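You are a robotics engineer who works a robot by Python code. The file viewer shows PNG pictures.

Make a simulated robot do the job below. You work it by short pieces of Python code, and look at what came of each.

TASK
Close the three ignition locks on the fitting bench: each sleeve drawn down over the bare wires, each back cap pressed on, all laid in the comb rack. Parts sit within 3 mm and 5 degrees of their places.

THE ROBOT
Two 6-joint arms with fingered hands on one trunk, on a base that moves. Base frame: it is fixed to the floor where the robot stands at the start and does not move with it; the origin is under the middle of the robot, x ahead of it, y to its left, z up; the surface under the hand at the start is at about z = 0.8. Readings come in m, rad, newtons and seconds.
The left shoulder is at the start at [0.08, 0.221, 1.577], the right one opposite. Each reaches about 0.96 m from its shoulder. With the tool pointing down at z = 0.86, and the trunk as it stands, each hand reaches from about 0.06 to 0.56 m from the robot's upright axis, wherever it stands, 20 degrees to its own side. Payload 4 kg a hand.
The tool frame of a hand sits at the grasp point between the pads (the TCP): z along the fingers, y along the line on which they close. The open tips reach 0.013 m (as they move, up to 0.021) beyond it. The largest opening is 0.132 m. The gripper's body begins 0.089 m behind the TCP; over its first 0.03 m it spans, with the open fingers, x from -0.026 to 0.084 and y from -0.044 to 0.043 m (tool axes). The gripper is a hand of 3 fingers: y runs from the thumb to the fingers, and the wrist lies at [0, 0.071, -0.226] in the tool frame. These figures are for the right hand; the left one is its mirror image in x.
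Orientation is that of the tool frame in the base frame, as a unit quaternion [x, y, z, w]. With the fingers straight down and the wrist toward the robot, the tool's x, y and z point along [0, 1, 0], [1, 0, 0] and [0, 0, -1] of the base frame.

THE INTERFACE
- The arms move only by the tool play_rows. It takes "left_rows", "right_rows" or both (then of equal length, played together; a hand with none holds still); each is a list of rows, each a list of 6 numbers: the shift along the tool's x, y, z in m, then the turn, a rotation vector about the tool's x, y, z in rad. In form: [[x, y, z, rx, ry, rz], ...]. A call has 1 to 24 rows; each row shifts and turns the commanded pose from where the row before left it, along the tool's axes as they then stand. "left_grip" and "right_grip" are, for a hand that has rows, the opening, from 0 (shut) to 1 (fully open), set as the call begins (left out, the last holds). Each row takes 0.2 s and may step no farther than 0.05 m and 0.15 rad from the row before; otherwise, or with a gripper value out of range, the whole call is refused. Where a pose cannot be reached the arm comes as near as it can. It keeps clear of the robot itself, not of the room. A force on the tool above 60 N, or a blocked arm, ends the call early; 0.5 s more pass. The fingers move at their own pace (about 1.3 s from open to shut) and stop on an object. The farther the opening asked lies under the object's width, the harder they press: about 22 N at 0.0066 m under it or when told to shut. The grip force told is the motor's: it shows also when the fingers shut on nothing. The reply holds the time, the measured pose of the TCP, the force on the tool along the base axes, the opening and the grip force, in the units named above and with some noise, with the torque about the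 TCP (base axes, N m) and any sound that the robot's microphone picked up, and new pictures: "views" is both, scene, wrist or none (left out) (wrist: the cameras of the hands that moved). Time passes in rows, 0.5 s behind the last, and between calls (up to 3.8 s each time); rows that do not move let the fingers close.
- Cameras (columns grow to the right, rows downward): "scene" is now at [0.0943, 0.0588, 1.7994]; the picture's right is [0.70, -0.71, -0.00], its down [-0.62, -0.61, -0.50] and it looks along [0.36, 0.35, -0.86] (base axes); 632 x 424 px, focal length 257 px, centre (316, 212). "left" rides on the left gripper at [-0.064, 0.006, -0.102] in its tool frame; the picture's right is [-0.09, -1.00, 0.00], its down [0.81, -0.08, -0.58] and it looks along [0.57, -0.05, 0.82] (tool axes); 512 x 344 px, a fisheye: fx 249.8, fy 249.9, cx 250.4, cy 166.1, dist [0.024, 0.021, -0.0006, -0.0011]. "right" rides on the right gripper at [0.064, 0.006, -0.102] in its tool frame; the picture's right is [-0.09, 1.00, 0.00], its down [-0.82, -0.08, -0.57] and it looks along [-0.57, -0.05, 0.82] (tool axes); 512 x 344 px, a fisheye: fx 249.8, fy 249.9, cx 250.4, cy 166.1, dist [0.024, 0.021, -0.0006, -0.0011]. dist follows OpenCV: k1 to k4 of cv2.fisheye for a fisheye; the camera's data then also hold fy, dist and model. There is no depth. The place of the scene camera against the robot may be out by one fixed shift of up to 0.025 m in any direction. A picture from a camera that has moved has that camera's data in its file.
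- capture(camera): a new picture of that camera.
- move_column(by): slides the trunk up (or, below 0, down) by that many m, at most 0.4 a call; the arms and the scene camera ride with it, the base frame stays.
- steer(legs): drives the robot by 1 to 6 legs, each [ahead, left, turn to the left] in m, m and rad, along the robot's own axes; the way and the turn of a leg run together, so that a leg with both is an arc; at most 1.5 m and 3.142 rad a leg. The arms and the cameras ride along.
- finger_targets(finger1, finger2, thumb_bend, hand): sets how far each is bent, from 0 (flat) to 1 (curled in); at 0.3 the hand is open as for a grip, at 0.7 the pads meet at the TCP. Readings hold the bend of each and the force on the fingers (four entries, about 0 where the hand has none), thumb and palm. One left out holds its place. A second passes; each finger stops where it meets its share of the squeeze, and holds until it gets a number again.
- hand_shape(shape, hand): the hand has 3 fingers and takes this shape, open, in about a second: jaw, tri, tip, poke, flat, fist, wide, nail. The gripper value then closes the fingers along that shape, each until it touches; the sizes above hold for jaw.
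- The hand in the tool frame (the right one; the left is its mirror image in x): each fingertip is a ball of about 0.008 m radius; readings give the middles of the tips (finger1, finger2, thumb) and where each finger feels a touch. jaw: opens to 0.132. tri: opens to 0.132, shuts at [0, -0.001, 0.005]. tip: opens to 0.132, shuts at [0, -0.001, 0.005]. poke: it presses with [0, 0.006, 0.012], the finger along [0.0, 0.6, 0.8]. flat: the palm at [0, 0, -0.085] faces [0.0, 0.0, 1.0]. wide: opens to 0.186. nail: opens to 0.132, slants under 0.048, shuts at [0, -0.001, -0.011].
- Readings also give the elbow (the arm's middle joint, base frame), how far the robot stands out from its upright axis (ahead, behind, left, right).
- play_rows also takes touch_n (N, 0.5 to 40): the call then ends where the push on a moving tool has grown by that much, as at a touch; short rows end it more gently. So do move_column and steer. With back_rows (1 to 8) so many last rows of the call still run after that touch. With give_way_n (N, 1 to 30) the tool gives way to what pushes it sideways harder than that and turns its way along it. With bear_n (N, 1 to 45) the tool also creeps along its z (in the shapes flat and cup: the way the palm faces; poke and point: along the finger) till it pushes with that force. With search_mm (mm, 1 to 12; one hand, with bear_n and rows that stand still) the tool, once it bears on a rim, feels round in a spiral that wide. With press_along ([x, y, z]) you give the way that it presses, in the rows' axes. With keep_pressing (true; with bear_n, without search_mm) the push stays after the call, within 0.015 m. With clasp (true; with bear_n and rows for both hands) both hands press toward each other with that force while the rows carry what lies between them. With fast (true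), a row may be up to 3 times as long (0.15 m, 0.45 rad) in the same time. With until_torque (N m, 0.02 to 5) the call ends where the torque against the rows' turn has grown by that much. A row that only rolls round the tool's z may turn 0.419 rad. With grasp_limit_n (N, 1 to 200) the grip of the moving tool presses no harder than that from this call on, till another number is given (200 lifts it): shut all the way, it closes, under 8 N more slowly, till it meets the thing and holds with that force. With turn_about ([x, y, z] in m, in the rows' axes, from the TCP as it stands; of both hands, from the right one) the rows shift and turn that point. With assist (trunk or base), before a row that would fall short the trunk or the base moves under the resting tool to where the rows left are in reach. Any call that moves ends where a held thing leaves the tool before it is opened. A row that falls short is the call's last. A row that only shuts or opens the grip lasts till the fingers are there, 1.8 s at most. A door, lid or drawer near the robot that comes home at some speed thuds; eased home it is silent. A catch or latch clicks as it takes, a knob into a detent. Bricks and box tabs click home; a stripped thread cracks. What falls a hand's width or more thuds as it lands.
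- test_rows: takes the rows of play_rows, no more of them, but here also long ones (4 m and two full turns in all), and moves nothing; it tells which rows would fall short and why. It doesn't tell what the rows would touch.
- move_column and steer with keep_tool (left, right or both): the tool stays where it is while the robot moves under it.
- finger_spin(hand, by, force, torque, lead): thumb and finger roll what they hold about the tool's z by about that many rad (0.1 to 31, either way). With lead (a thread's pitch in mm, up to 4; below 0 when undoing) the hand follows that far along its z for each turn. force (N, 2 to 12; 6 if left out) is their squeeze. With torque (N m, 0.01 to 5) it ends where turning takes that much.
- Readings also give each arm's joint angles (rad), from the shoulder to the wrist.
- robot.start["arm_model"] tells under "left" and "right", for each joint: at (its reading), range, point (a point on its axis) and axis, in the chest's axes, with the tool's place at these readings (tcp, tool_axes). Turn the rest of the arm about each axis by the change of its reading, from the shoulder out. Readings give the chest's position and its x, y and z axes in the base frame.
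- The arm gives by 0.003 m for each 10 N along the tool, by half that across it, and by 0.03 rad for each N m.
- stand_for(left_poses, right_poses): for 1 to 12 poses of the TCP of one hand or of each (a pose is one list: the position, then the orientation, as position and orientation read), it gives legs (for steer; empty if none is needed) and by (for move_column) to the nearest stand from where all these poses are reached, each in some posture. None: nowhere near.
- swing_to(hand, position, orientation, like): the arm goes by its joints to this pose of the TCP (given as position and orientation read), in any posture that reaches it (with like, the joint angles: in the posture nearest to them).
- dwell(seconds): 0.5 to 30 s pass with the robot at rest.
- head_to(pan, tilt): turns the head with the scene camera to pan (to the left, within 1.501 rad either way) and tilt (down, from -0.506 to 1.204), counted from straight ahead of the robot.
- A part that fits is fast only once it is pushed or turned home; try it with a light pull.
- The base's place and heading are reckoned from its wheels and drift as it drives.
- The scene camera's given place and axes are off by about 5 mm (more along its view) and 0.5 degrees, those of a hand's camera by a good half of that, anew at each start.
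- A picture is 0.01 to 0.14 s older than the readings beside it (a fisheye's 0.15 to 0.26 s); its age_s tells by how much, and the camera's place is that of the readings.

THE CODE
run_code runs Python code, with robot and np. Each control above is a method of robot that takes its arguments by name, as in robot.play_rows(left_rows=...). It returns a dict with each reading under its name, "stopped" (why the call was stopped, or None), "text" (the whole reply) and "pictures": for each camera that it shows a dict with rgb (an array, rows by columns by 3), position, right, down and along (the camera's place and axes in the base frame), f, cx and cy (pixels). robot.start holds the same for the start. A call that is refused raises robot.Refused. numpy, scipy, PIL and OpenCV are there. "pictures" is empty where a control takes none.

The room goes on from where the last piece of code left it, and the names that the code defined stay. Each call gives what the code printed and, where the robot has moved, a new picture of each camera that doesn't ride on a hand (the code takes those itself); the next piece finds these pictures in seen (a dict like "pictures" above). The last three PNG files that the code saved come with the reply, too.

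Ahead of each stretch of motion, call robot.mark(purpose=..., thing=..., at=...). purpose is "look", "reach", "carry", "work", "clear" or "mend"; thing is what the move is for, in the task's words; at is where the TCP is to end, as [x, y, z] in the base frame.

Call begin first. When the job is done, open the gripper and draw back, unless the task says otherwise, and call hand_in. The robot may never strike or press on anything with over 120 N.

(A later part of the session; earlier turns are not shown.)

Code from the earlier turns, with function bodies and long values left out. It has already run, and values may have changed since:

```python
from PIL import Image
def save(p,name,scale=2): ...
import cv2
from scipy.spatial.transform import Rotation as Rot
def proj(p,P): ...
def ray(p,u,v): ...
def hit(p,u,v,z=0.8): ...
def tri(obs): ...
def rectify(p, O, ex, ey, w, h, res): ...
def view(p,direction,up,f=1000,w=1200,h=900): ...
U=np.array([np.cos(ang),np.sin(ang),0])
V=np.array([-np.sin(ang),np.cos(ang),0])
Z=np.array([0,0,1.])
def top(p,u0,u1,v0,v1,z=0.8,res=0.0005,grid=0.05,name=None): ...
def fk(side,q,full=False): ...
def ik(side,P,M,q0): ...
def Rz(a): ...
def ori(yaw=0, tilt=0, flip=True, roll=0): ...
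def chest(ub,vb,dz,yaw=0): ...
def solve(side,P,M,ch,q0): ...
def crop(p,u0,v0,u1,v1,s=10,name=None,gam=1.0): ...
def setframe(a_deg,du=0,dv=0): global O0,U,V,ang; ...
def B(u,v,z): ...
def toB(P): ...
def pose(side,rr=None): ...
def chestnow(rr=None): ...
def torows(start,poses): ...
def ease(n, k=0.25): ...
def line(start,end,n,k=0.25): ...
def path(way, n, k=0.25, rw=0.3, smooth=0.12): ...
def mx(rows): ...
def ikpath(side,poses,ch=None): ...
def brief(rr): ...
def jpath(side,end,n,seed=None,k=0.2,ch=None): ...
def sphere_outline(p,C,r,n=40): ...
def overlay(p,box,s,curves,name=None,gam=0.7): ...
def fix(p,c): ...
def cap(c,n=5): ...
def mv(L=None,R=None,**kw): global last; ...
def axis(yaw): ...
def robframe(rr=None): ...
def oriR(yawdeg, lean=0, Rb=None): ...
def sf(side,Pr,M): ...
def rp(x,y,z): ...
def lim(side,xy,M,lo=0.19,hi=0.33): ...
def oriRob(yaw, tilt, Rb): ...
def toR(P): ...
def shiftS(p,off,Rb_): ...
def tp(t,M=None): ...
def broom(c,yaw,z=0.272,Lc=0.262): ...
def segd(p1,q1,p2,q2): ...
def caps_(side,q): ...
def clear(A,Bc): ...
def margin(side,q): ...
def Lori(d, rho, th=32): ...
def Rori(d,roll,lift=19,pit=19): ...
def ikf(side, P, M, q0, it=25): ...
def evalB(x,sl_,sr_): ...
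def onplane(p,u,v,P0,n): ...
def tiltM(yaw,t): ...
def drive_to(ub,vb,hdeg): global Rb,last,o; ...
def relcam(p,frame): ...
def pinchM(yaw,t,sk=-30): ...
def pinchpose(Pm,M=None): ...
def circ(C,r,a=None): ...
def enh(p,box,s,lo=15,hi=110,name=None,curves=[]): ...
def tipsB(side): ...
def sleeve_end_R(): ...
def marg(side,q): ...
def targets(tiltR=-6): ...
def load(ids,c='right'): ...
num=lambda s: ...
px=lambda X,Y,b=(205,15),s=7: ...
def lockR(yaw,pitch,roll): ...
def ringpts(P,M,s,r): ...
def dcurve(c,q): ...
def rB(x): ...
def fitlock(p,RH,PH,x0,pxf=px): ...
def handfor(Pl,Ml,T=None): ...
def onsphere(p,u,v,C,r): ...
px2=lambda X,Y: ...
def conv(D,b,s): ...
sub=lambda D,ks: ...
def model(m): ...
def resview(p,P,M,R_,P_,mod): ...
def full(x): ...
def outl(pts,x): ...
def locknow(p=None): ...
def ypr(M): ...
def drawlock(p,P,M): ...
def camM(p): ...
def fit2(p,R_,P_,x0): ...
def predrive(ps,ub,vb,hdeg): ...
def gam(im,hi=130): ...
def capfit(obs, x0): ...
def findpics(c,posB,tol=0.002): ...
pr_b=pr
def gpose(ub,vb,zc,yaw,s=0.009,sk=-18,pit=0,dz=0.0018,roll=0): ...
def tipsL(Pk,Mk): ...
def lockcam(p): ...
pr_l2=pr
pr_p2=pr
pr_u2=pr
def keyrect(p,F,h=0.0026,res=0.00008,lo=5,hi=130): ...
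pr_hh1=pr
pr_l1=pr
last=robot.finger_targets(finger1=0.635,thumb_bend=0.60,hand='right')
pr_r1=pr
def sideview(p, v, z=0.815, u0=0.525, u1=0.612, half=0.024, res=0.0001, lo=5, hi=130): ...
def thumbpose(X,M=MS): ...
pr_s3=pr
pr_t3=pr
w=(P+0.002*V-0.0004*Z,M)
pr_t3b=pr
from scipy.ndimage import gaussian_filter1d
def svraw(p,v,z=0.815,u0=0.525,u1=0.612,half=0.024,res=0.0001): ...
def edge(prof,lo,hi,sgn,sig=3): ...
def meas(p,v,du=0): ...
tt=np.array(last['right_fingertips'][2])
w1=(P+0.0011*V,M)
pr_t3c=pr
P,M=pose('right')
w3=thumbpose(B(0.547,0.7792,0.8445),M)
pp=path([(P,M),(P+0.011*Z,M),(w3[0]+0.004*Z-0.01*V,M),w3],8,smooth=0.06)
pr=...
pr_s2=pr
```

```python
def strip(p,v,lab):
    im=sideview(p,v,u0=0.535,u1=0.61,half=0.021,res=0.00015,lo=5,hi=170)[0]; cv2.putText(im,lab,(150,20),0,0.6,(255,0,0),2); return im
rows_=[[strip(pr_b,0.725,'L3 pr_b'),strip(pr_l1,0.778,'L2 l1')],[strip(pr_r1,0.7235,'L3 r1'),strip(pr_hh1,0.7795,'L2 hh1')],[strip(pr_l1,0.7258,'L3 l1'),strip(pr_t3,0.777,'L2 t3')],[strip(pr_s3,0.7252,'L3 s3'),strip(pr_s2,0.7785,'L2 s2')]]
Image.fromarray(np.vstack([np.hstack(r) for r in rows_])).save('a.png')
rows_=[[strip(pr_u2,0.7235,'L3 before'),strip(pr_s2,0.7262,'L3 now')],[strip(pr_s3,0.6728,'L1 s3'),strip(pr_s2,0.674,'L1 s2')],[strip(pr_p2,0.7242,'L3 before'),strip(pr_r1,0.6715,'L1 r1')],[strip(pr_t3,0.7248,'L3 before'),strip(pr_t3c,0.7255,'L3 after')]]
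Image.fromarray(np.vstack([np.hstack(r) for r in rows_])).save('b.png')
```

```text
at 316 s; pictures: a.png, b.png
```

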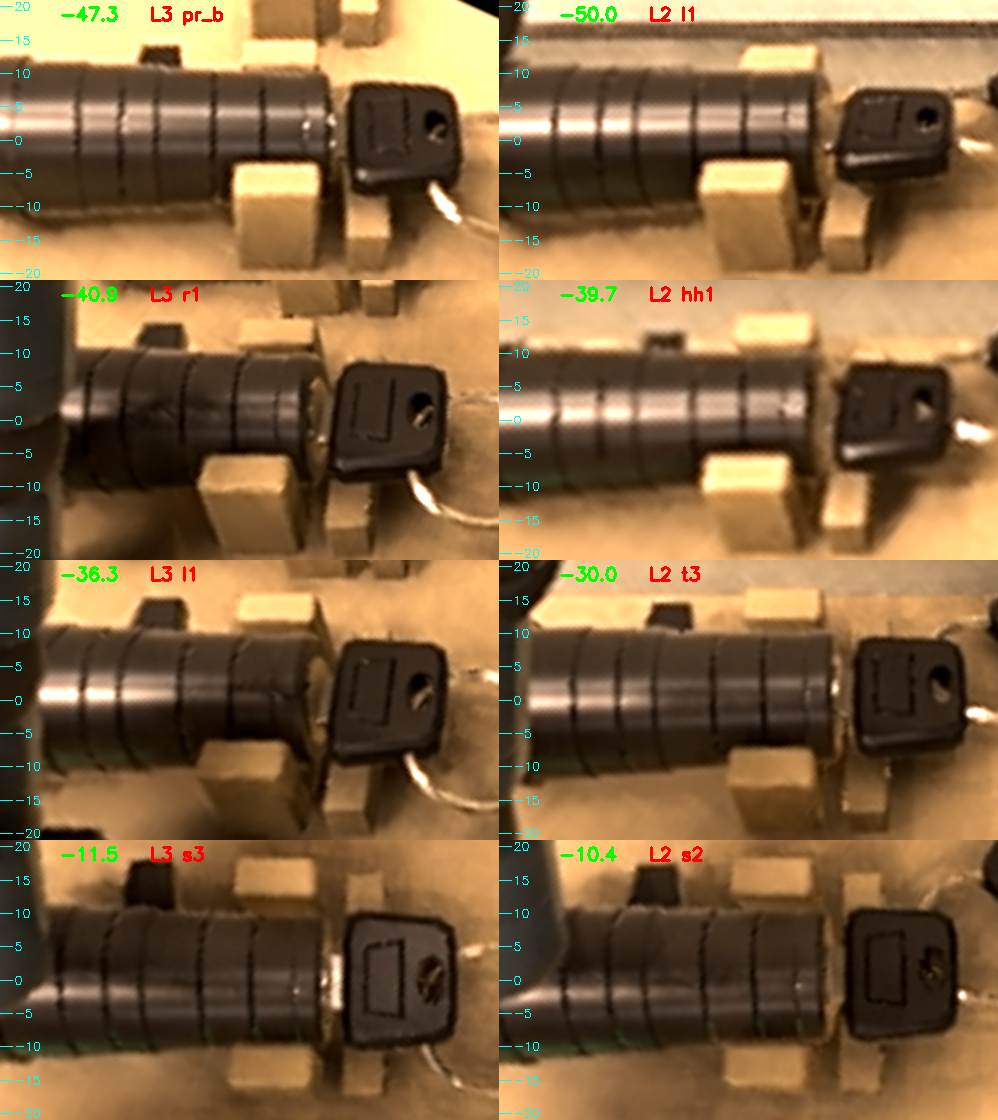

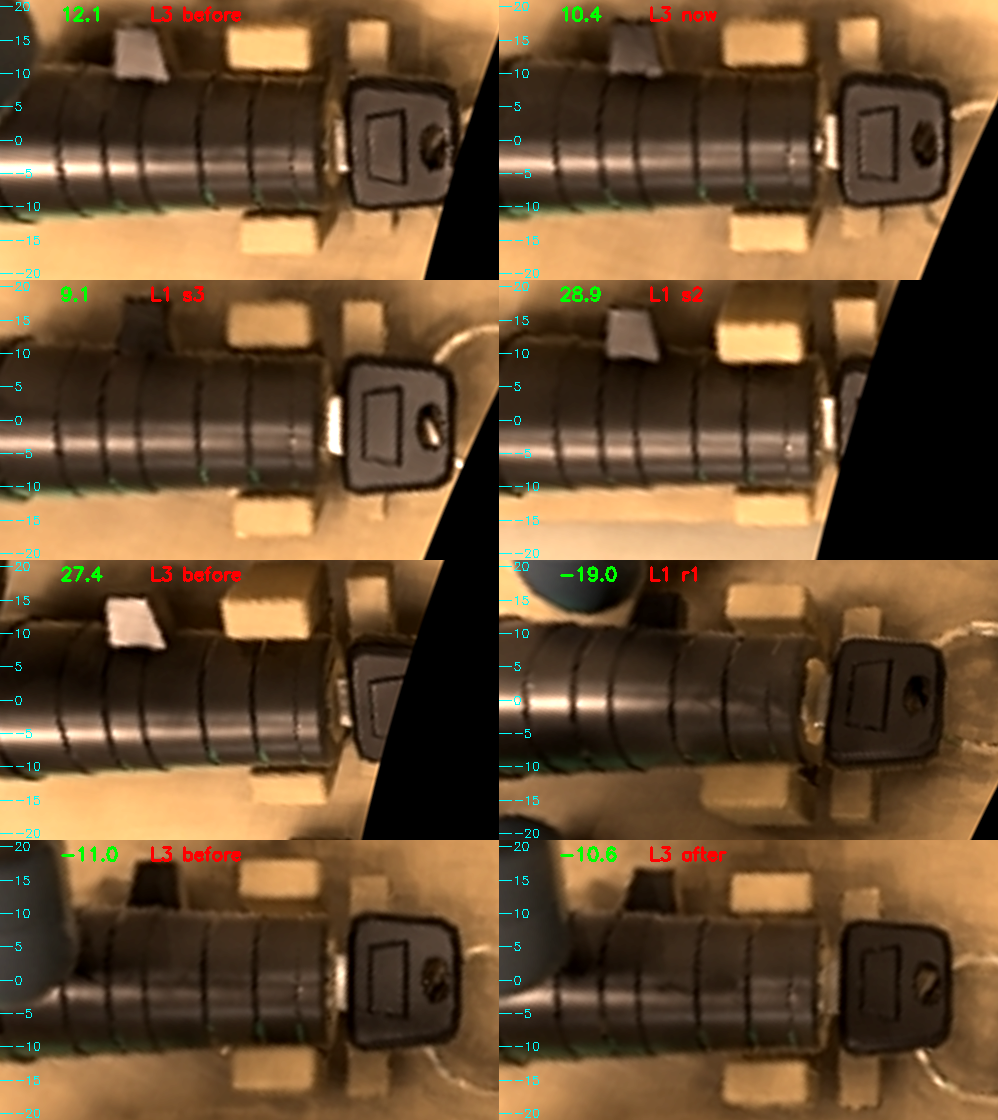

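```python
def meas2(p,v):
    im,th=svraw(p,v)
    out={}
    # near (-V) post: bright top; barrel's -V silhouette behind it
    pu0=edge(im[375:395].mean(0),410,490,1); pu1=edge(im[375:395].mean(0),540,610,-1)
    pu0f=edge(im[75:100].mean(0),410,490,1); pu1f=edge(im[75:100].mean(0),540,610,-1); o=int((pu0f+pu1f)/2-510)
    pf=im[:,480+o:550+o].mean(1); pfo=edge(pf,30,85,1); pfi=edge(pf,90,140,-1); pni=edge(pf,320,375,1)
    ky=im[:,640+o:690+o].mean(1); kf=edge(ky,115,165,-1); kn=edge(ky,310,360,1)
    bp=im[:,385+o:435+o].mean(1); bn=edge(bp,320,375,1); bp2=im[:,215+o:255+o].mean(1); bn2=edge(bp2,320,385,1)
    c=pfi+111*np.cos(np.radians(th))+50*np.sin(np.radians(th))*-1*-1*0
    par=5*np.sin(np.radians(th))
    ctr=(pfo+pfi)/2+141*np.cos(np.radians(th))
    return dict(th=round(th,1),key=round((ctr-(kf+kn)/2)*0.1-par,2),kw=round((kn-kf)*0.1,2),b33=round((ctr-bn)*0.1+10.2-par,2),b15=round((ctr-bn2)*0.1+11.1-par,2))
for nm,p_,v in [('L3 before +',pr_u2,0.7235),('L3 now +',pr_s2,0.7262),('L1 +',pr_s3,0.6728),('L3 before -',pr_t3,0.7248),('L3 mid -',pr_t3b,0.7252),('L3 after -',pr_t3c,0.7255),('L2 -',pr_s2,0.7785),('L2 -',pr_u2,0.7755)]: print(nm,{k:float(x) for k,x in meas2(p_,v).items()})
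Image.fromarray(np.vstack([sideview(pr_u2,0.7235,lo=5,hi=200)[0],sideview(pr_s2,0.7262,lo=5,hi=200)[0]])).save('a.png')
```

```text
L3 before + {'th': 12.1, 'key': -1.54, 'kw': 20.15, 'b33': -1.17, 'b15': -1.5}
L3 now + {'th': 10.4, 'key': -1.57, 'kw': 20.43, 'b33': -1.2, 'b15': -1.34}
L1 + {'th': 9.1, 'key': -1.8, 'kw': 21.07, 'b33': -1.25, 'b15': -0.66}
L3 before - {'th': -11.0, 'key': -0.68, 'kw': 20.69, 'b33': -0.43, 'b15': -0.69}
L3 mid - {'th': -10.6, 'key': -0.35, 'kw': 20.44, 'b33': -0.09, 'b15': -0.31}
L3 after - {'th': -10.6, 'key': 0.45, 'kw': 20.27, 'b33': 1.07, 'b15': 0.85}
L2 - {'th': -10.4, 'key': 0.07, 'kw': 19.92, 'b33': -0.2, 'b15': -1.14}
L2 - {'th': -9.4, 'key': 0.18, 'kw': 20.02, 'b33': -0.08, 'b15': -1.32}
at 316 s; pictures: a.png
```

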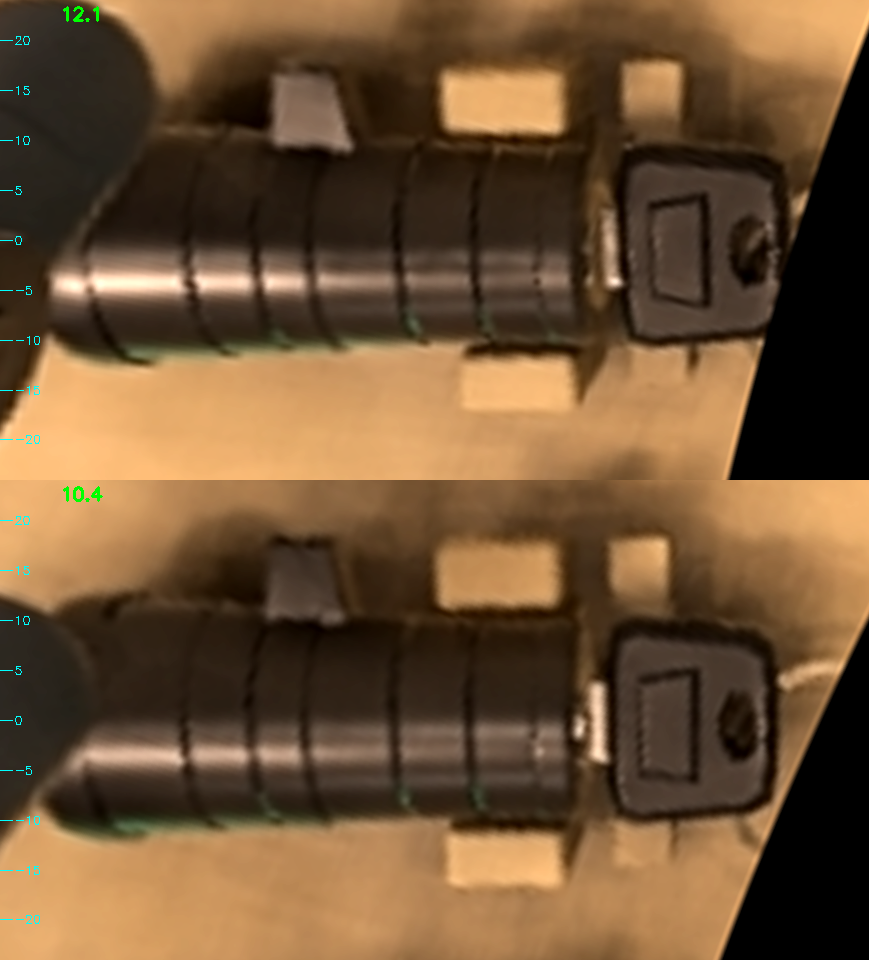

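```python
def big(p,v,u0,lab,z=0.815):
    im=sideview(p,v,z=z,u0=u0,u1=u0+0.055,half=0.021,res=0.00008,lo=5,hi=130)[0]; cv2.putText(im,lab,(150,20),0,0.6,(255,0,0),2); return im
a_=np.hstack([big(pr_s2,0.674,0.53,'L1 rack'),big(pr_p2,0.7242,0.532,'L3 before')])
b_=np.hstack([big(pr_b,0.4675,0.518,'L1 table',z=0.809),big(pr_l2,0.7222,0.53,'L3 before')])
Image.fromarray(np.vstack([a_,b_])).save('a.png')
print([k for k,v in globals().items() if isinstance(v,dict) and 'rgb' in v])
```

```text
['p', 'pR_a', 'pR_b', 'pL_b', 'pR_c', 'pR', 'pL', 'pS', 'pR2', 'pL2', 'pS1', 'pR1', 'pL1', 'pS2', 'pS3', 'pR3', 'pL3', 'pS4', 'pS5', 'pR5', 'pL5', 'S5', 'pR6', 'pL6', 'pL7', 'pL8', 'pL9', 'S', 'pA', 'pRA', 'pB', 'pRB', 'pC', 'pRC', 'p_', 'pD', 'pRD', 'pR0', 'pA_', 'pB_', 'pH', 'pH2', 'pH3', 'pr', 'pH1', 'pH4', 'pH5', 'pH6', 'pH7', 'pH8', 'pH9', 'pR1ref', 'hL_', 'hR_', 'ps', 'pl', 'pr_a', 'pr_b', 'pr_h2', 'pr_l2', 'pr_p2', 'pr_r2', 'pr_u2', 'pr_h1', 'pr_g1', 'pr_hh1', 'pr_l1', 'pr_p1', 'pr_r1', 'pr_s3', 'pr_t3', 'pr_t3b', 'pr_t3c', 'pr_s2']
at 316 s; pictures: a.png
```

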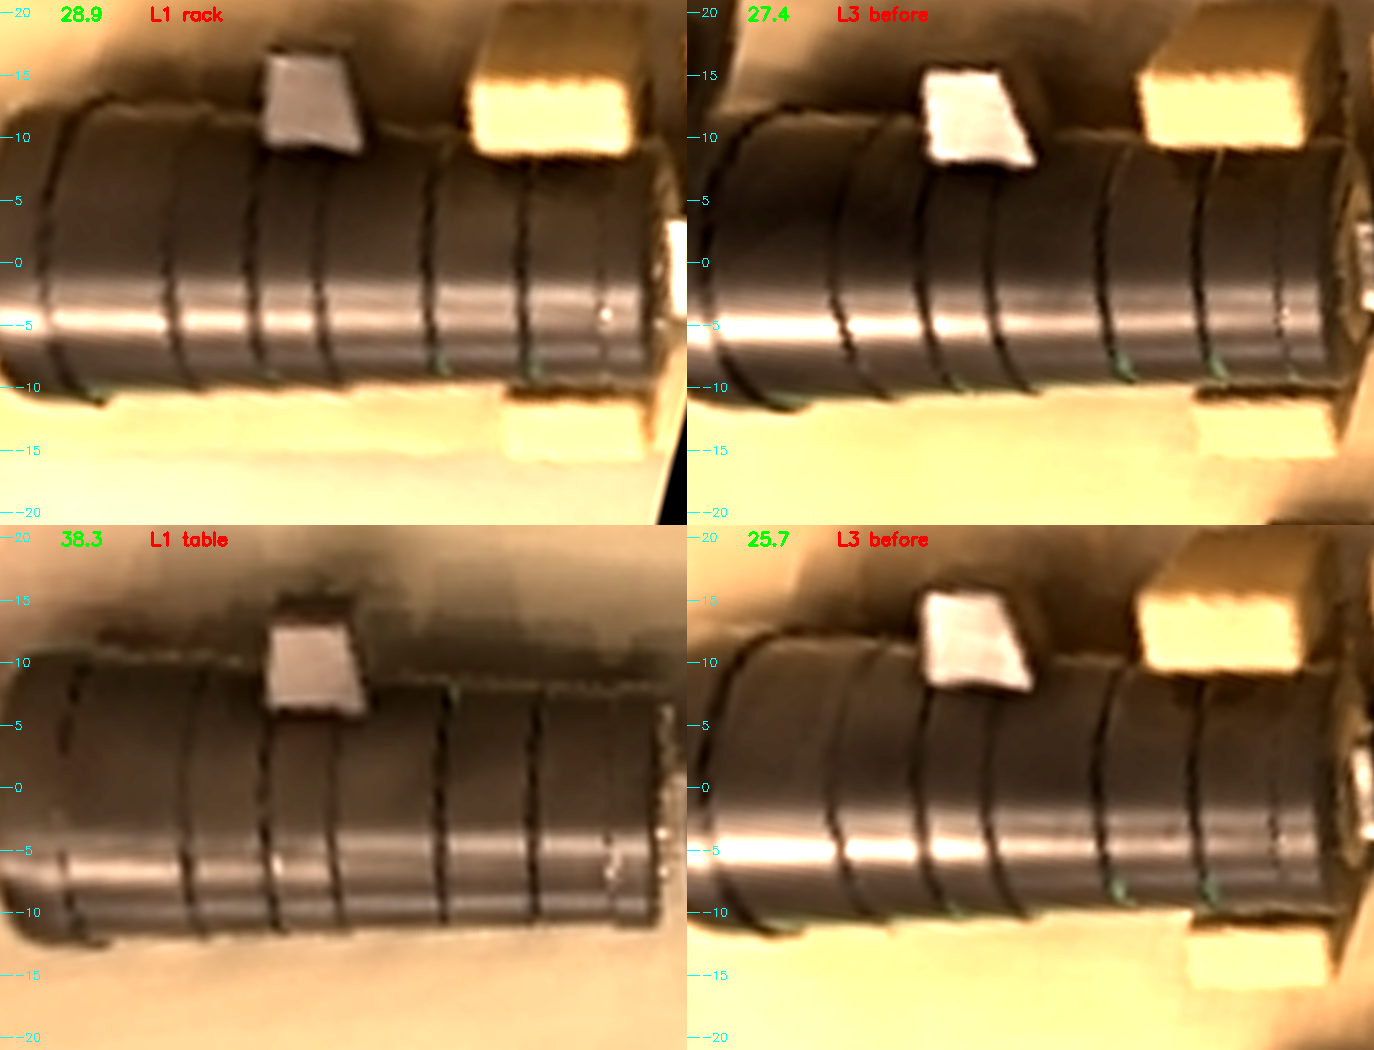

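```python
pr=pr_s2
enh(pr_s2,(65,10,200,110),8,5,150,'a.png'); enh(pr_l1,(10,70,110,170),9,5,150,'b.png'); enh(pr_s3,(10,55,130,150),8,5,150,'c.png')
for p_ in (pr_s2,pr_l1,pr_s3): print(np.round(toB(p_['position']),4))
```

```text
[0.5987 0.7523 0.9571]
[0.6182 0.6415 0.9296]
[0.5974 0.6959 0.9595]
at 316 s; pictures: a.png, b.png, c.png
```

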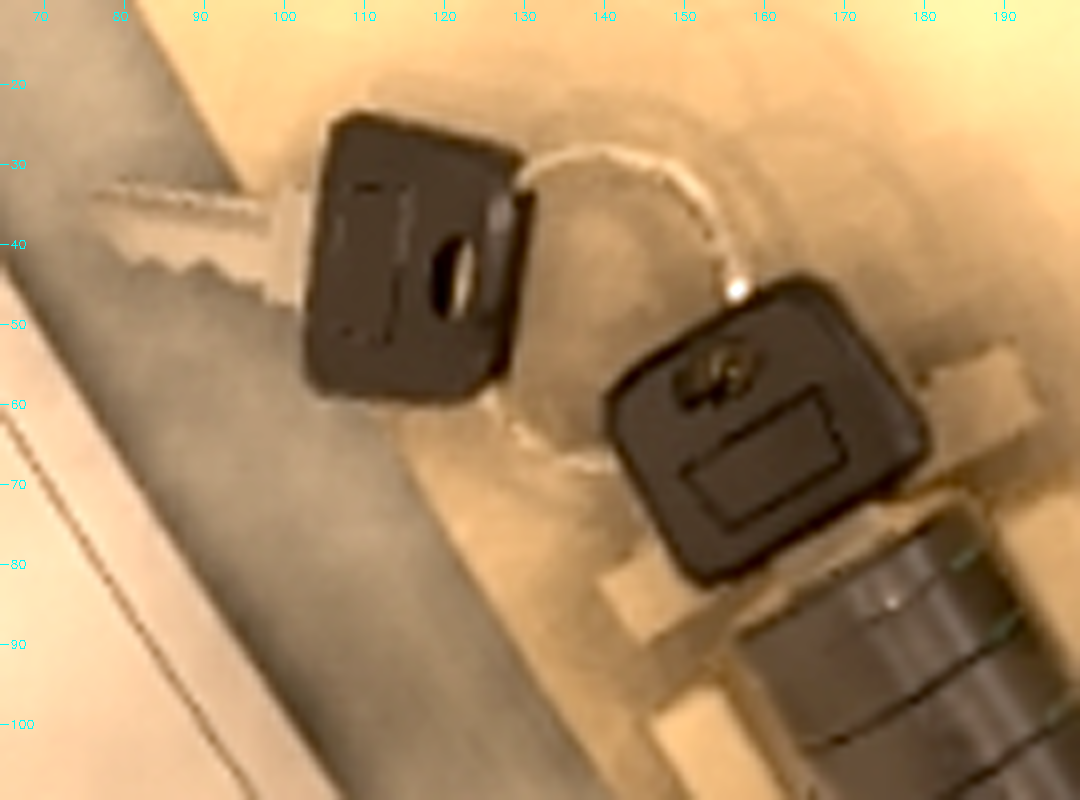

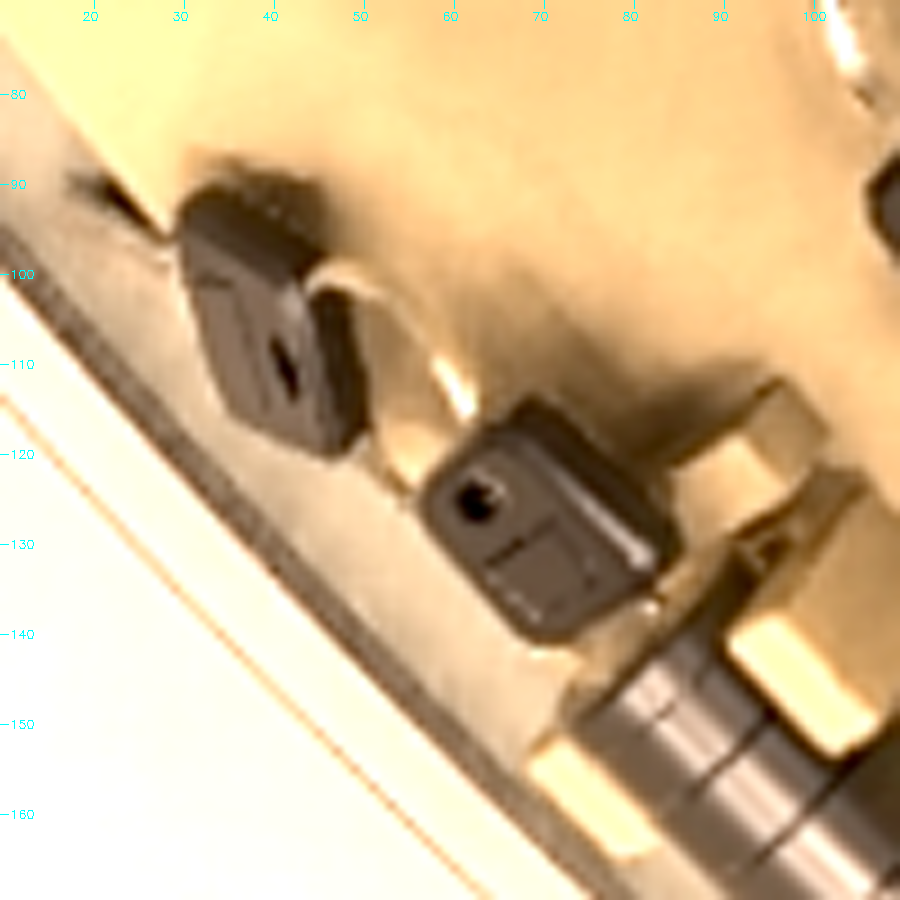

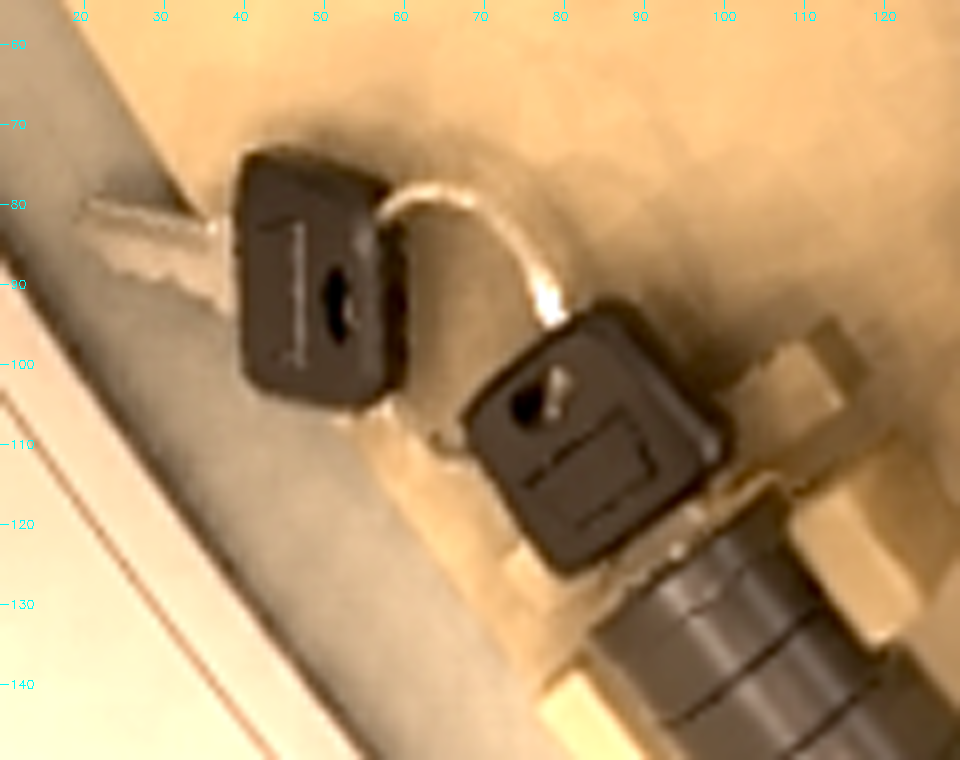

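```python
A_=lambda x,y: px(x,y,(65,10),8); C_=lambda x,y: px(x,y,(10,70),9); D_=lambda x,y: px(x,y,(10,55),8)
# align the three pictures on the far post's top (z=0.820)
ref={'s2':(pr_s2,[A_(648,722),A_(715,686)]),'l1':(pr_l1,[C_(528,768),C_(556,736)]),'s3':(pr_s3,[D_(540,708),D_(582,668)])}
al={}
for k,(p_,qs) in ref.items():
    X=np.mean([hit(p_,*q,0.820) for q in qs],0); print(k,np.round(toB(X),4))
    if k=='s2': X0=X
    q_=dict(p_); q_['position']=p_['position']+X0-X; al[k]=q_
for nm,a,c,d in [('spare hole',(452,278),(286,368),(338,305)),('blade root',(303,250),(185,262),(237,268)),('blade tip',(92,195),None,(82,207)),('key hole',(715,373),(478,490),(540,395)),('wall near front',(1010,347),(735,437),(805,342)),('wall near rear',(1040,415),(783,485),(842,402))]:
    ob=[(al['s2'],*A_(*a)),(al['s3'],*D_(*d))]+([(al['l1'],*C_(*c))] if c else [])
    X,e=tri(ob); print(nm,np.round(toB(X),4),e)
X=onplane(al['l1'],*C_(826,435),B(0,toB(X)[1],0),V); print('wall bottom',np.round(toB(X),4))
```

```text
s2 [0.5818 0.7932 0.82  ]
l1 [0.581  0.7923 0.82  ]
s3 [0.5818 0.7915 0.82  ]
spare hole [0.6163 0.7937 0.813 ] [array([-0.6, -0.5]), array([0.7, 0.1]), array([-0.1,  0.2])]
blade root [0.6264 0.8053 0.8045] [array([-1.9, -1.2]), array([ 0.3, -1.2]), array([1.6, 1.7])]
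blade tip [0.6394 0.8178 0.802 ] [array([-0.4, -0.6]), array([0.4, 0.4])]
key hole [0.6006 0.78   0.8179] [array([-0.7, -0.5]), array([0.8, 0. ]), array([-0.1,  0.3])]
wall near front [0.592  0.7622 0.812 ] [array([-0.5, -0.5]), array([0.6, 0.3]), array([-0.1,  0.1])]
wall near rear [0.5866 0.7627 0.811 ] [array([-0.6, -0.5]), array([0.6, 0. ]), array([0. , 0.4])]
wall bottom [0.5865 0.7627 0.804 ]
at 316 s; pictures: none, as the robot has not moved
```

```python
tp=np.array([0,0.006,0.012])
for yw,tl,rl in [(-10,0,5),(-10,8,6),(0,10,8)]:
    M=ori(yw,tl,roll=rl); print(yw,tl,rl)
    for X in [B(0.6205,0.7985,0.85),B(0.6205,0.7985,0.81),B(0.628,0.779,0.81),B(0.625,0.716,0.81),B(0.622,0.686,0.81),B(0.546,0.778,0.827)]:
        P=X-M@tp; c,R=chestnow(); q,e=ikf('right',R.T@(P-c),R.T@M,last['right_joint angles'],40); K=P+M@np.array([0,-0.046,-0.04])
        print('  ',np.round(toB(X),3),np.round(q,2),round(e,4),'card',round((0.823+(K[2]-0.798)*np.tan(np.radians(27))-toB(K)[1])*0.89,3))
```

```text
-10 0 5
   [0.621 0.799 0.85 ] [ 0.59  0.8   0.    0.69  0.44 -0.82  2.49] 0.0001 card 0.03
   [0.621 0.799 0.81 ] [ 0.59  0.89  0.    0.4   0.55 -0.63  2.35] 0.0002 card 0.011
   [0.628 0.779 0.81 ] [ 0.62  0.8   0.    0.59  0.51 -0.73  2.38] 0.0 card 0.029
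   [0.625 0.716 0.81 ] [ 0.68  0.56  0.    1.01  0.48 -0.92  2.43] 0.0001 card 0.085
   [0.622 0.686 0.81 ] [ 0.71  0.47  0.    1.15  0.48 -0.98  2.42] 0.0001 card 0.111
   [0.546 0.778 0.827] [ 0.51  0.56  0.    1.05  0.33 -0.89  2.66] 0.0 card 0.037
-10 8 6
   [0.621 0.799 0.85 ] [ 0.55  0.72  0.    0.84  0.27 -0.78  2.57] 0.0 card 0.029
   [0.621 0.799 0.81 ] [ 0.55  0.76  0.    0.64  0.32 -0.63  2.5 ] 0.0001 card 0.011
   [0.628 0.779 0.81 ] [ 0.57  0.7   0.    0.76  0.33 -0.69  2.49] 0.0001 card 0.029
   [0.625 0.716 0.81 ] [ 0.63  0.49  0.    1.11  0.34 -0.85  2.47] 0.0 card 0.085
   [0.622 0.686 0.81 ] [ 0.67  0.41  0.    1.24  0.35 -0.9   2.46] 0.0001 card 0.111
   [0.546 0.778 0.827] [ 0.45  0.51  0.    1.12  0.17 -0.84  2.72] 0.0 card 0.037
0 10 8
   [0.621 0.799 0.85 ] [ 0.57  0.69  0.    0.88  0.44 -0.82  2.3 ] 0.0001 card 0.032
   [0.621 0.799 0.81 ] [ 0.57  0.72  0.    0.7   0.52 -0.69  2.2 ] 0.0003 card 0.014
   [0.628 0.779 0.81 ] [ 0.6   0.66  0.    0.81  0.52 -0.74  2.2 ] 0.0002 card 0.031
   [0.625 0.716 0.81 ] [ 0.66  0.47  0.    1.14  0.5  -0.89  2.21] 0.0001 card 0.087
   [0.622 0.686 0.81 ] [ 0.69  0.39  0.    1.26  0.51 -0.94  2.2 ] 0.0002 card 0.114
   [0.546 0.778 0.827] [ 0.48  0.48  0.    1.16  0.34 -0.85  2.45] 0.0 card 0.04
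at 316 s; pictures: none, as the robot has not moved
```

```python
MK=ori(-10,5,roll=4)
def pk(X,M=None):
    M=MK if M is None else M
    return (X-M@tp,M)
w=pk(B(0.6205,0.797,0.828))
robot.mark(purpose='reach',thing='spare key of lock 2',at=[float(x) for x in w[0]])
last=robot.hand_shape(shape='poke',hand='right'); brief(last); print(tipsB('right'))
w0=pose('right'); wm=pk(B(0.60,0.785,0.85),Rot.from_matrix([w0[1],MK,MK]).mean().as_matrix())
pp=path([w0,wm,w],10,smooth=0.15); print(mx(torows(w0,pp)))
for p_,m_ in pp[::3]: print([np.round(toB(p_+m_@np.array(t)),3).tolist() for t in last['right_fingertips']])
pr=cap('right',5); save(pr,'r.png',2)
```

```text
stopped: None clock 317.2
left B [0.0026, 0.4989, 0.96] F [0.6 0.7 0.4] T [0.03 0.03 0.  ] gap 0.0661 grip 0.1 ff [0.0, 0.1, 0.1, 0.0, 0.0, 0.0] 
   q [-0.768, -0.087, 0.0, 2.337, -0.511, -1.719, -2.496] tips [[-0.0125, 0.0417, 0.001], [0.0119, 0.0405, 0.0009], [-0.0008, -0.0426, 0.0003]]
right B [0.5394, 0.7563, 0.8544] F [-0.3 -0.8  0.8] T [0.04 0.02 0.02] gap 0.0002 grip 0.1 ff [0.0, 0.0, 0.0, 0.0, 0.1, 0.0] 
   q [0.454, 0.648, 0.0, 1.005, 0.035, -1.145, 2.939] tips [[0.0117, 0.0128, -0.019], [-0.0123, 0.013, -0.02], [0.0003, 0.0246, -0.0116]]
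[[0.5465 0.7447 0.8762]
 [0.5237 0.752  0.8758]
 [0.532  0.7357 0.8705]]
(10, np.float64(0.0125), np.float64(0.04))
[[0.55, 0.747, 0.877], [0.527, 0.754, 0.876], [0.536, 0.738, 0.871]]
[[0.58, 0.762, 0.879], [0.557, 0.768, 0.879], [0.566, 0.753, 0.872]]
[[0.611, 0.778, 0.877], [0.587, 0.783, 0.876], [0.597, 0.769, 0.868]]
[[0.628, 0.787, 0.859], [0.604, 0.791, 0.858], [0.615, 0.777, 0.85]]
at 317 s; pictures: scene, r.png
```

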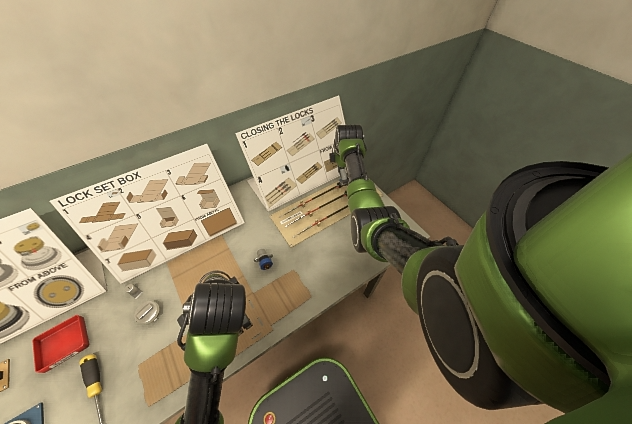

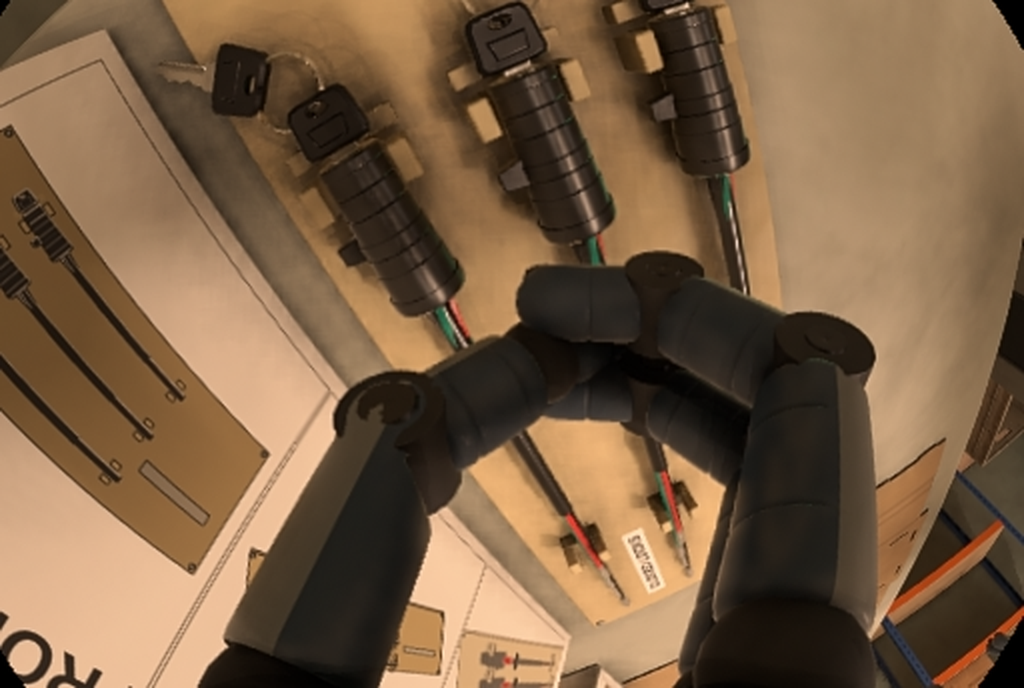

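```python
w=pk(B(0.6205,0.797,0.83)); pp=path([w0,wm,w],10,smooth=0.15)
mv(R=pp); print(tipsB('right'),last['right_bend'])
for i in range(2): pr=cap('right',8)
pr_k2=pr; save(pr,'r.png',2)
```

```text
stopped: None clock 319.7
left B [0.0027, 0.4988, 0.96] F [ 0.4 -0.  -0.8] T [-0.01  0.   -0.02] gap 0.0661 grip 0.1 ff [0.0, 0.1, 0.1, 0.1, 0.1, 0.0] 
   q [-0.768, -0.087, 0.0, 2.339, -0.51, -1.719, -2.496] tips [[-0.0125, 0.0417, 0.001], [0.0119, 0.0405, 0.0009], [-0.0008, -0.0426, 0.0003]]
right B [0.6201, 0.8016, 0.8426] F [0.2 0.1 0.1] T [-0.03  0.02 -0.02] gap 0.0002 grip 0.0 ff [0.1, 0.1, 0.0, 0.1, 0.1, 0.0] 
   q [0.56, 0.763, 0.0, 0.719, 0.323, -0.766, 2.534] tips [[0.0114, 0.0135, -0.0206], [-0.0125, 0.0133, -0.0214], [-0.0008, 0.0262, -0.0126]]
right joints allow a turn about the tool's z of : [0.175, -0.524]
[[0.6268 0.7853 0.8633]
 [0.6034 0.7898 0.8619]
 [0.6135 0.7754 0.8534]] [0.74, 0.74, 0.75]
at 320 s; pictures: scene, r.png
```

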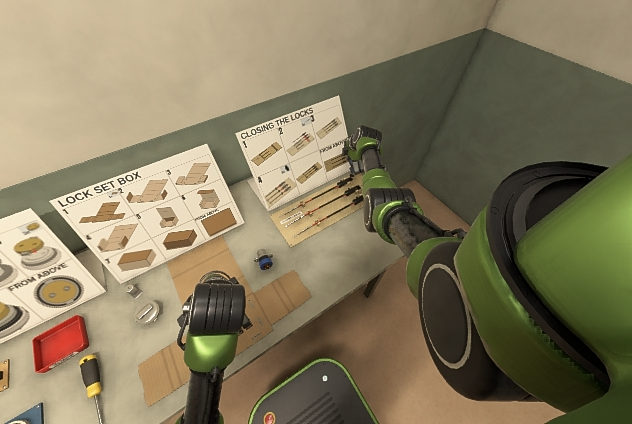

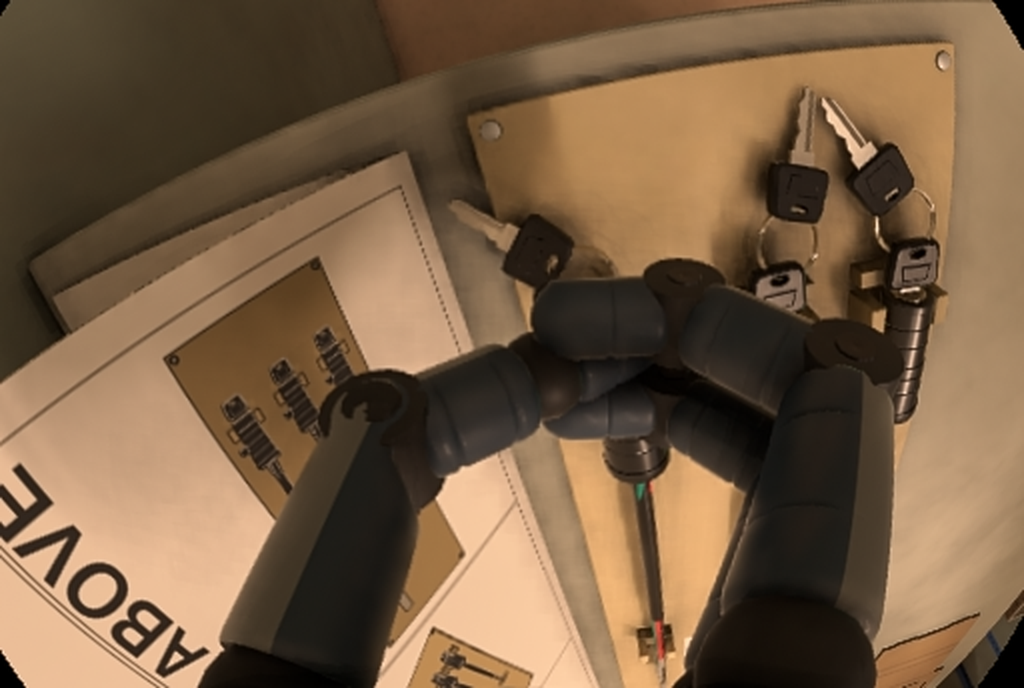

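```python
last=robot.finger_targets(thumb_bend=0.72,hand='right'); brief(last); print(tipsB('right'),last['right_bend'])
for i in range(3): pr=cap('right',8)
pr_k2=pr; save(pr,'r.png',2); top(pr,0.56,0.68,0.65,0.83,0.811,0.00018,0.01,'b.png'); enh(pr,(360,30,490,220),6,5,170,'a.png')
```

```text
stopped: None clock 320.8
left B [0.0026, 0.4989, 0.96] F [-0.7 -0.2 -0.8] T [-0.03  0.01  0.  ] gap 0.0661 grip 0.0 ff [0.0, 0.0, 0.0, 0.0, 0.1, 0.0] 
   q [-0.768, -0.087, 0.0, 2.339, -0.51, -1.719, -2.496] tips [[-0.0125, 0.0417, 0.001], [0.0119, 0.0405, 0.0009], [-0.0008, -0.0426, 0.0003]]
right B [0.6195, 0.8029, 0.8409] F [-0.1  0.2  0.4] T [-0.02  0.02  0.  ] gap 0.0028 grip 0.1 ff [0.1, 0.0, 0.0, 0.0, 0.1, 0.0] 
   q [0.559, 0.766, 0.0, 0.712, 0.325, -0.761, 2.534] tips [[0.0111, 0.013, -0.0238], [-0.0122, 0.0136, -0.0238], [0.0004, 0.0258, -0.0177]]
left_mean force : [-0.12, 0.09, 0.1]
right_mean force : [-0.03, -0.06, -0.26]
[[0.6257 0.787  0.8647]
 [0.6028 0.7906 0.8626]
 [0.6136 0.7767 0.8569]] [0.75, 0.75, 0.84]
at 321 s; pictures: scene, r.png, b.png, a.png
```

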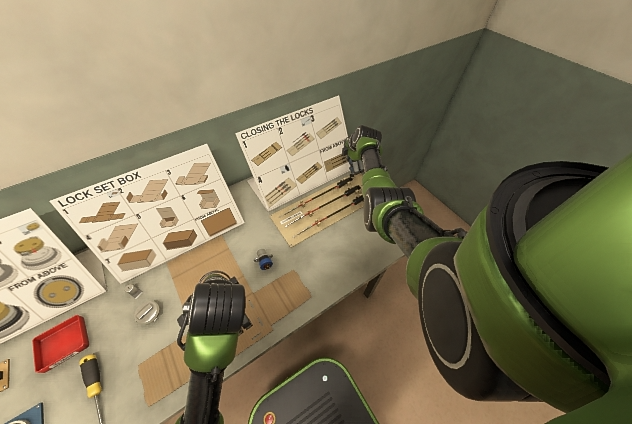

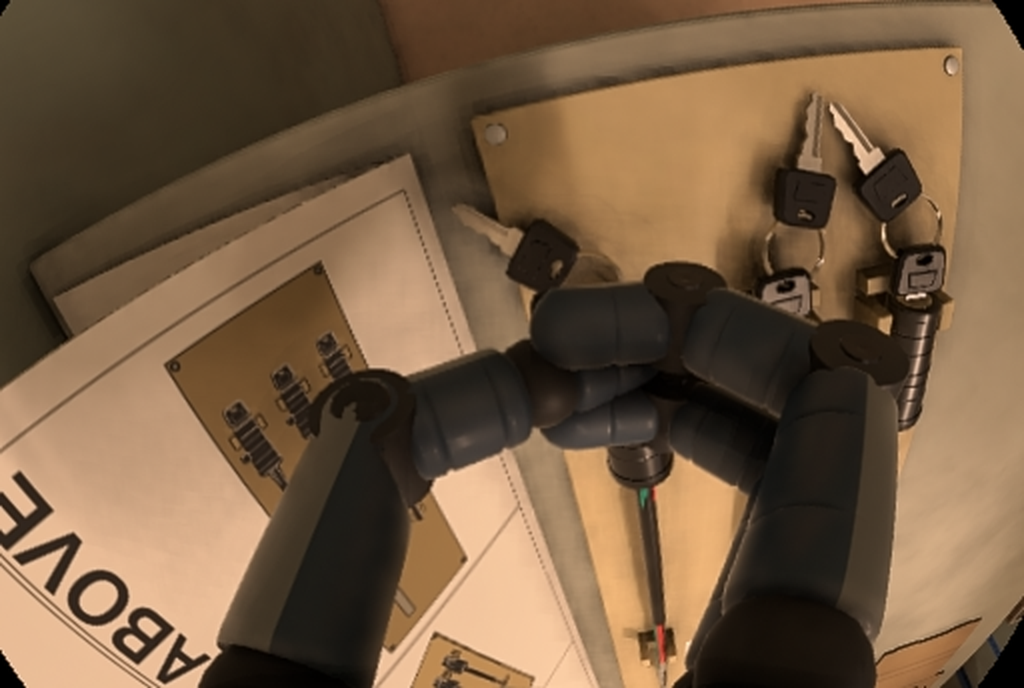

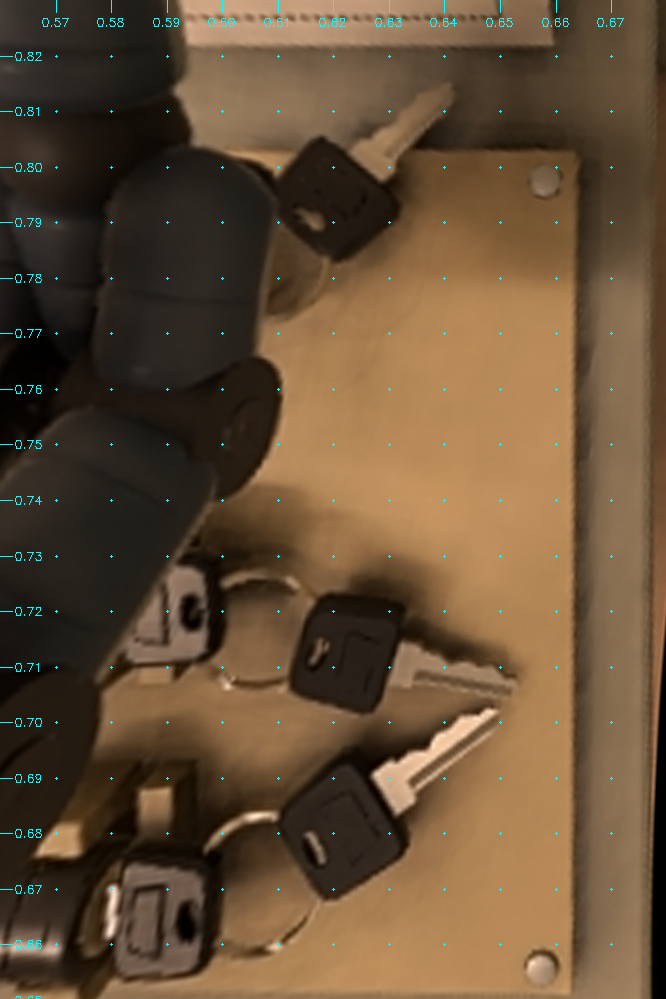

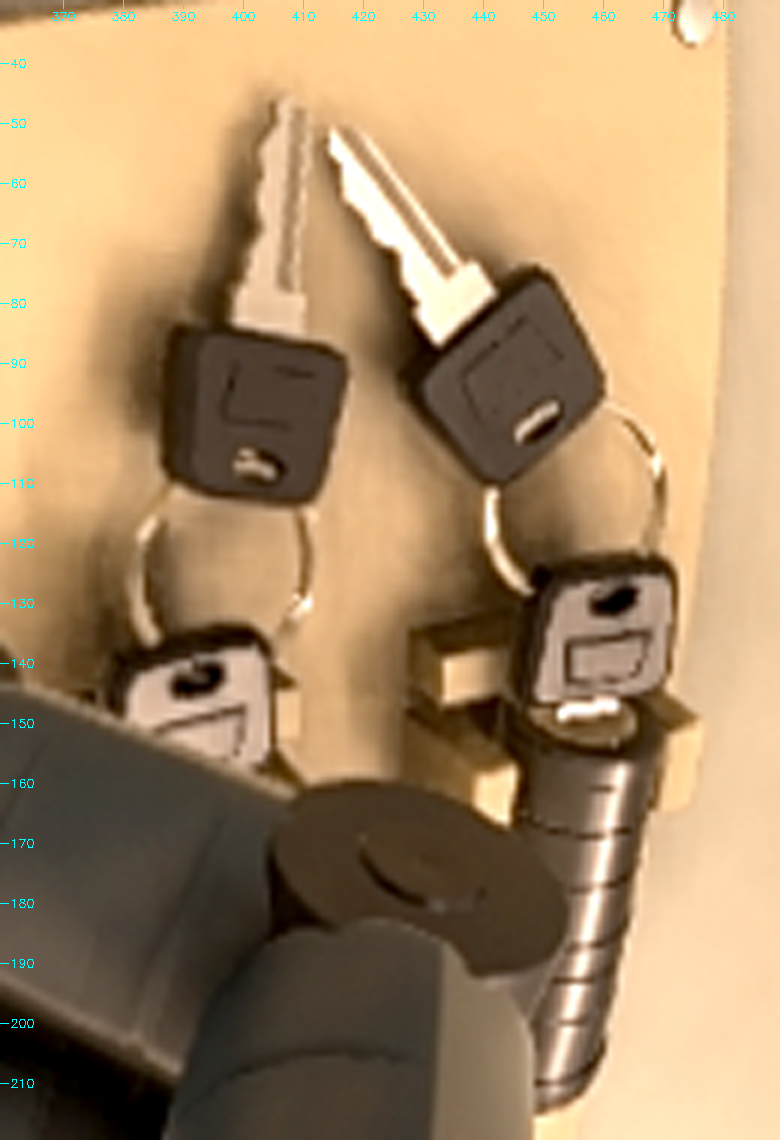

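```python
MK=ori(-10,4,roll=-3); tp=np.array([0,-0.0415,0.002])
w=pk(B(0.6205,0.798,0.848))
robot.mark(purpose='reach',thing='spare key of lock 2',at=[float(x) for x in w[0]])
mv(R=line(pose('right'),w,5))
last=robot.finger_targets(finger1=0.12,finger2=0.12,thumb_bend=0.5,hand='right'); brief(last); print(tipsB('right'),last['right_bend'])
for i in range(3): pr=cap('right',8)
pr_k2=pr; save(pr,'r.png',2); top(pr,0.53,0.68,0.65,0.83,0.811,0.00018,0.01,'b.png')
```

```text
stopped: None clock 322.5
left B [0.0026, 0.4989, 0.96] F [ 0.5 -0.3  0.6] T [ 0.01 -0.02  0.02] gap 0.0661 grip 0.0 ff [0.0, 0.0, 0.0, 0.1, 0.0, 0.0] 
   q [-0.768, -0.087, 0.0, 2.337, -0.51, -1.719, -2.496] tips [[-0.0125, 0.0417, 0.001], [0.0119, 0.0405, 0.0009], [-0.0008, -0.0426, 0.0003]]
right B [0.6144, 0.7575, 0.8528] F [ 0.9  0.1 -0.3] T [ 0.02 -0.01 -0.01] gap 0.0028 grip 0.1 ff [0.0, 0.0, 0.0, 0.1, 0.1, 0.1] 
   q [0.585, 0.681, 0.0, 0.925, 0.258, -1.0, 2.594] tips [[0.0111, 0.013, -0.0238], [-0.0122, 0.0136, -0.0238], [0.0004, 0.0258, -0.0177]]
right joints allow a turn about the tool's z of : [0.175, -0.873]
stopped: None clock 323.6
left B [0.0026, 0.4989, 0.96] F [-0.4 -0.2  0.2] T [ 0.   -0.04  0.01] gap 0.0661 grip 0.1 ff [0.0, 0.1, 0.0, 0.1, 0.0, 0.1] 
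   q [-0.768, -0.087, 0.0, 2.337, -0.51, -1.719, -2.496] tips [[-0.0125, 0.0417, 0.001], [0.0119, 0.0405, 0.0009], [-0.0008, -0.0426, 0.0003]]
right B [0.6142, 0.7576, 0.8529] F [ 0.4  0.5 -0.3] T [-0.03  0.02  0.01] gap 0.0002 grip 0.0 ff [0.0, 0.0, 0.0, 0.0, 0.0, 0.1] 
   q [0.585, 0.681, 0.0, 0.925, 0.258, -1.0, 2.595] tips [[0.0114, 0.0119, -0.016], [-0.0122, 0.0119, -0.0158], [0.0001, 0.0198, -0.0114]]
left_mean force : [0.14, 0.04, 0.1]
right_mean force : [-0.1, -0.1, -0.12]
[[0.6224 0.745  0.8702]
 [0.5993 0.7489 0.8684]
 [0.6102 0.7388 0.8653]] [0.74, 0.74, 0.82]
at 324 s; pictures: scene, r.png, b.png
```

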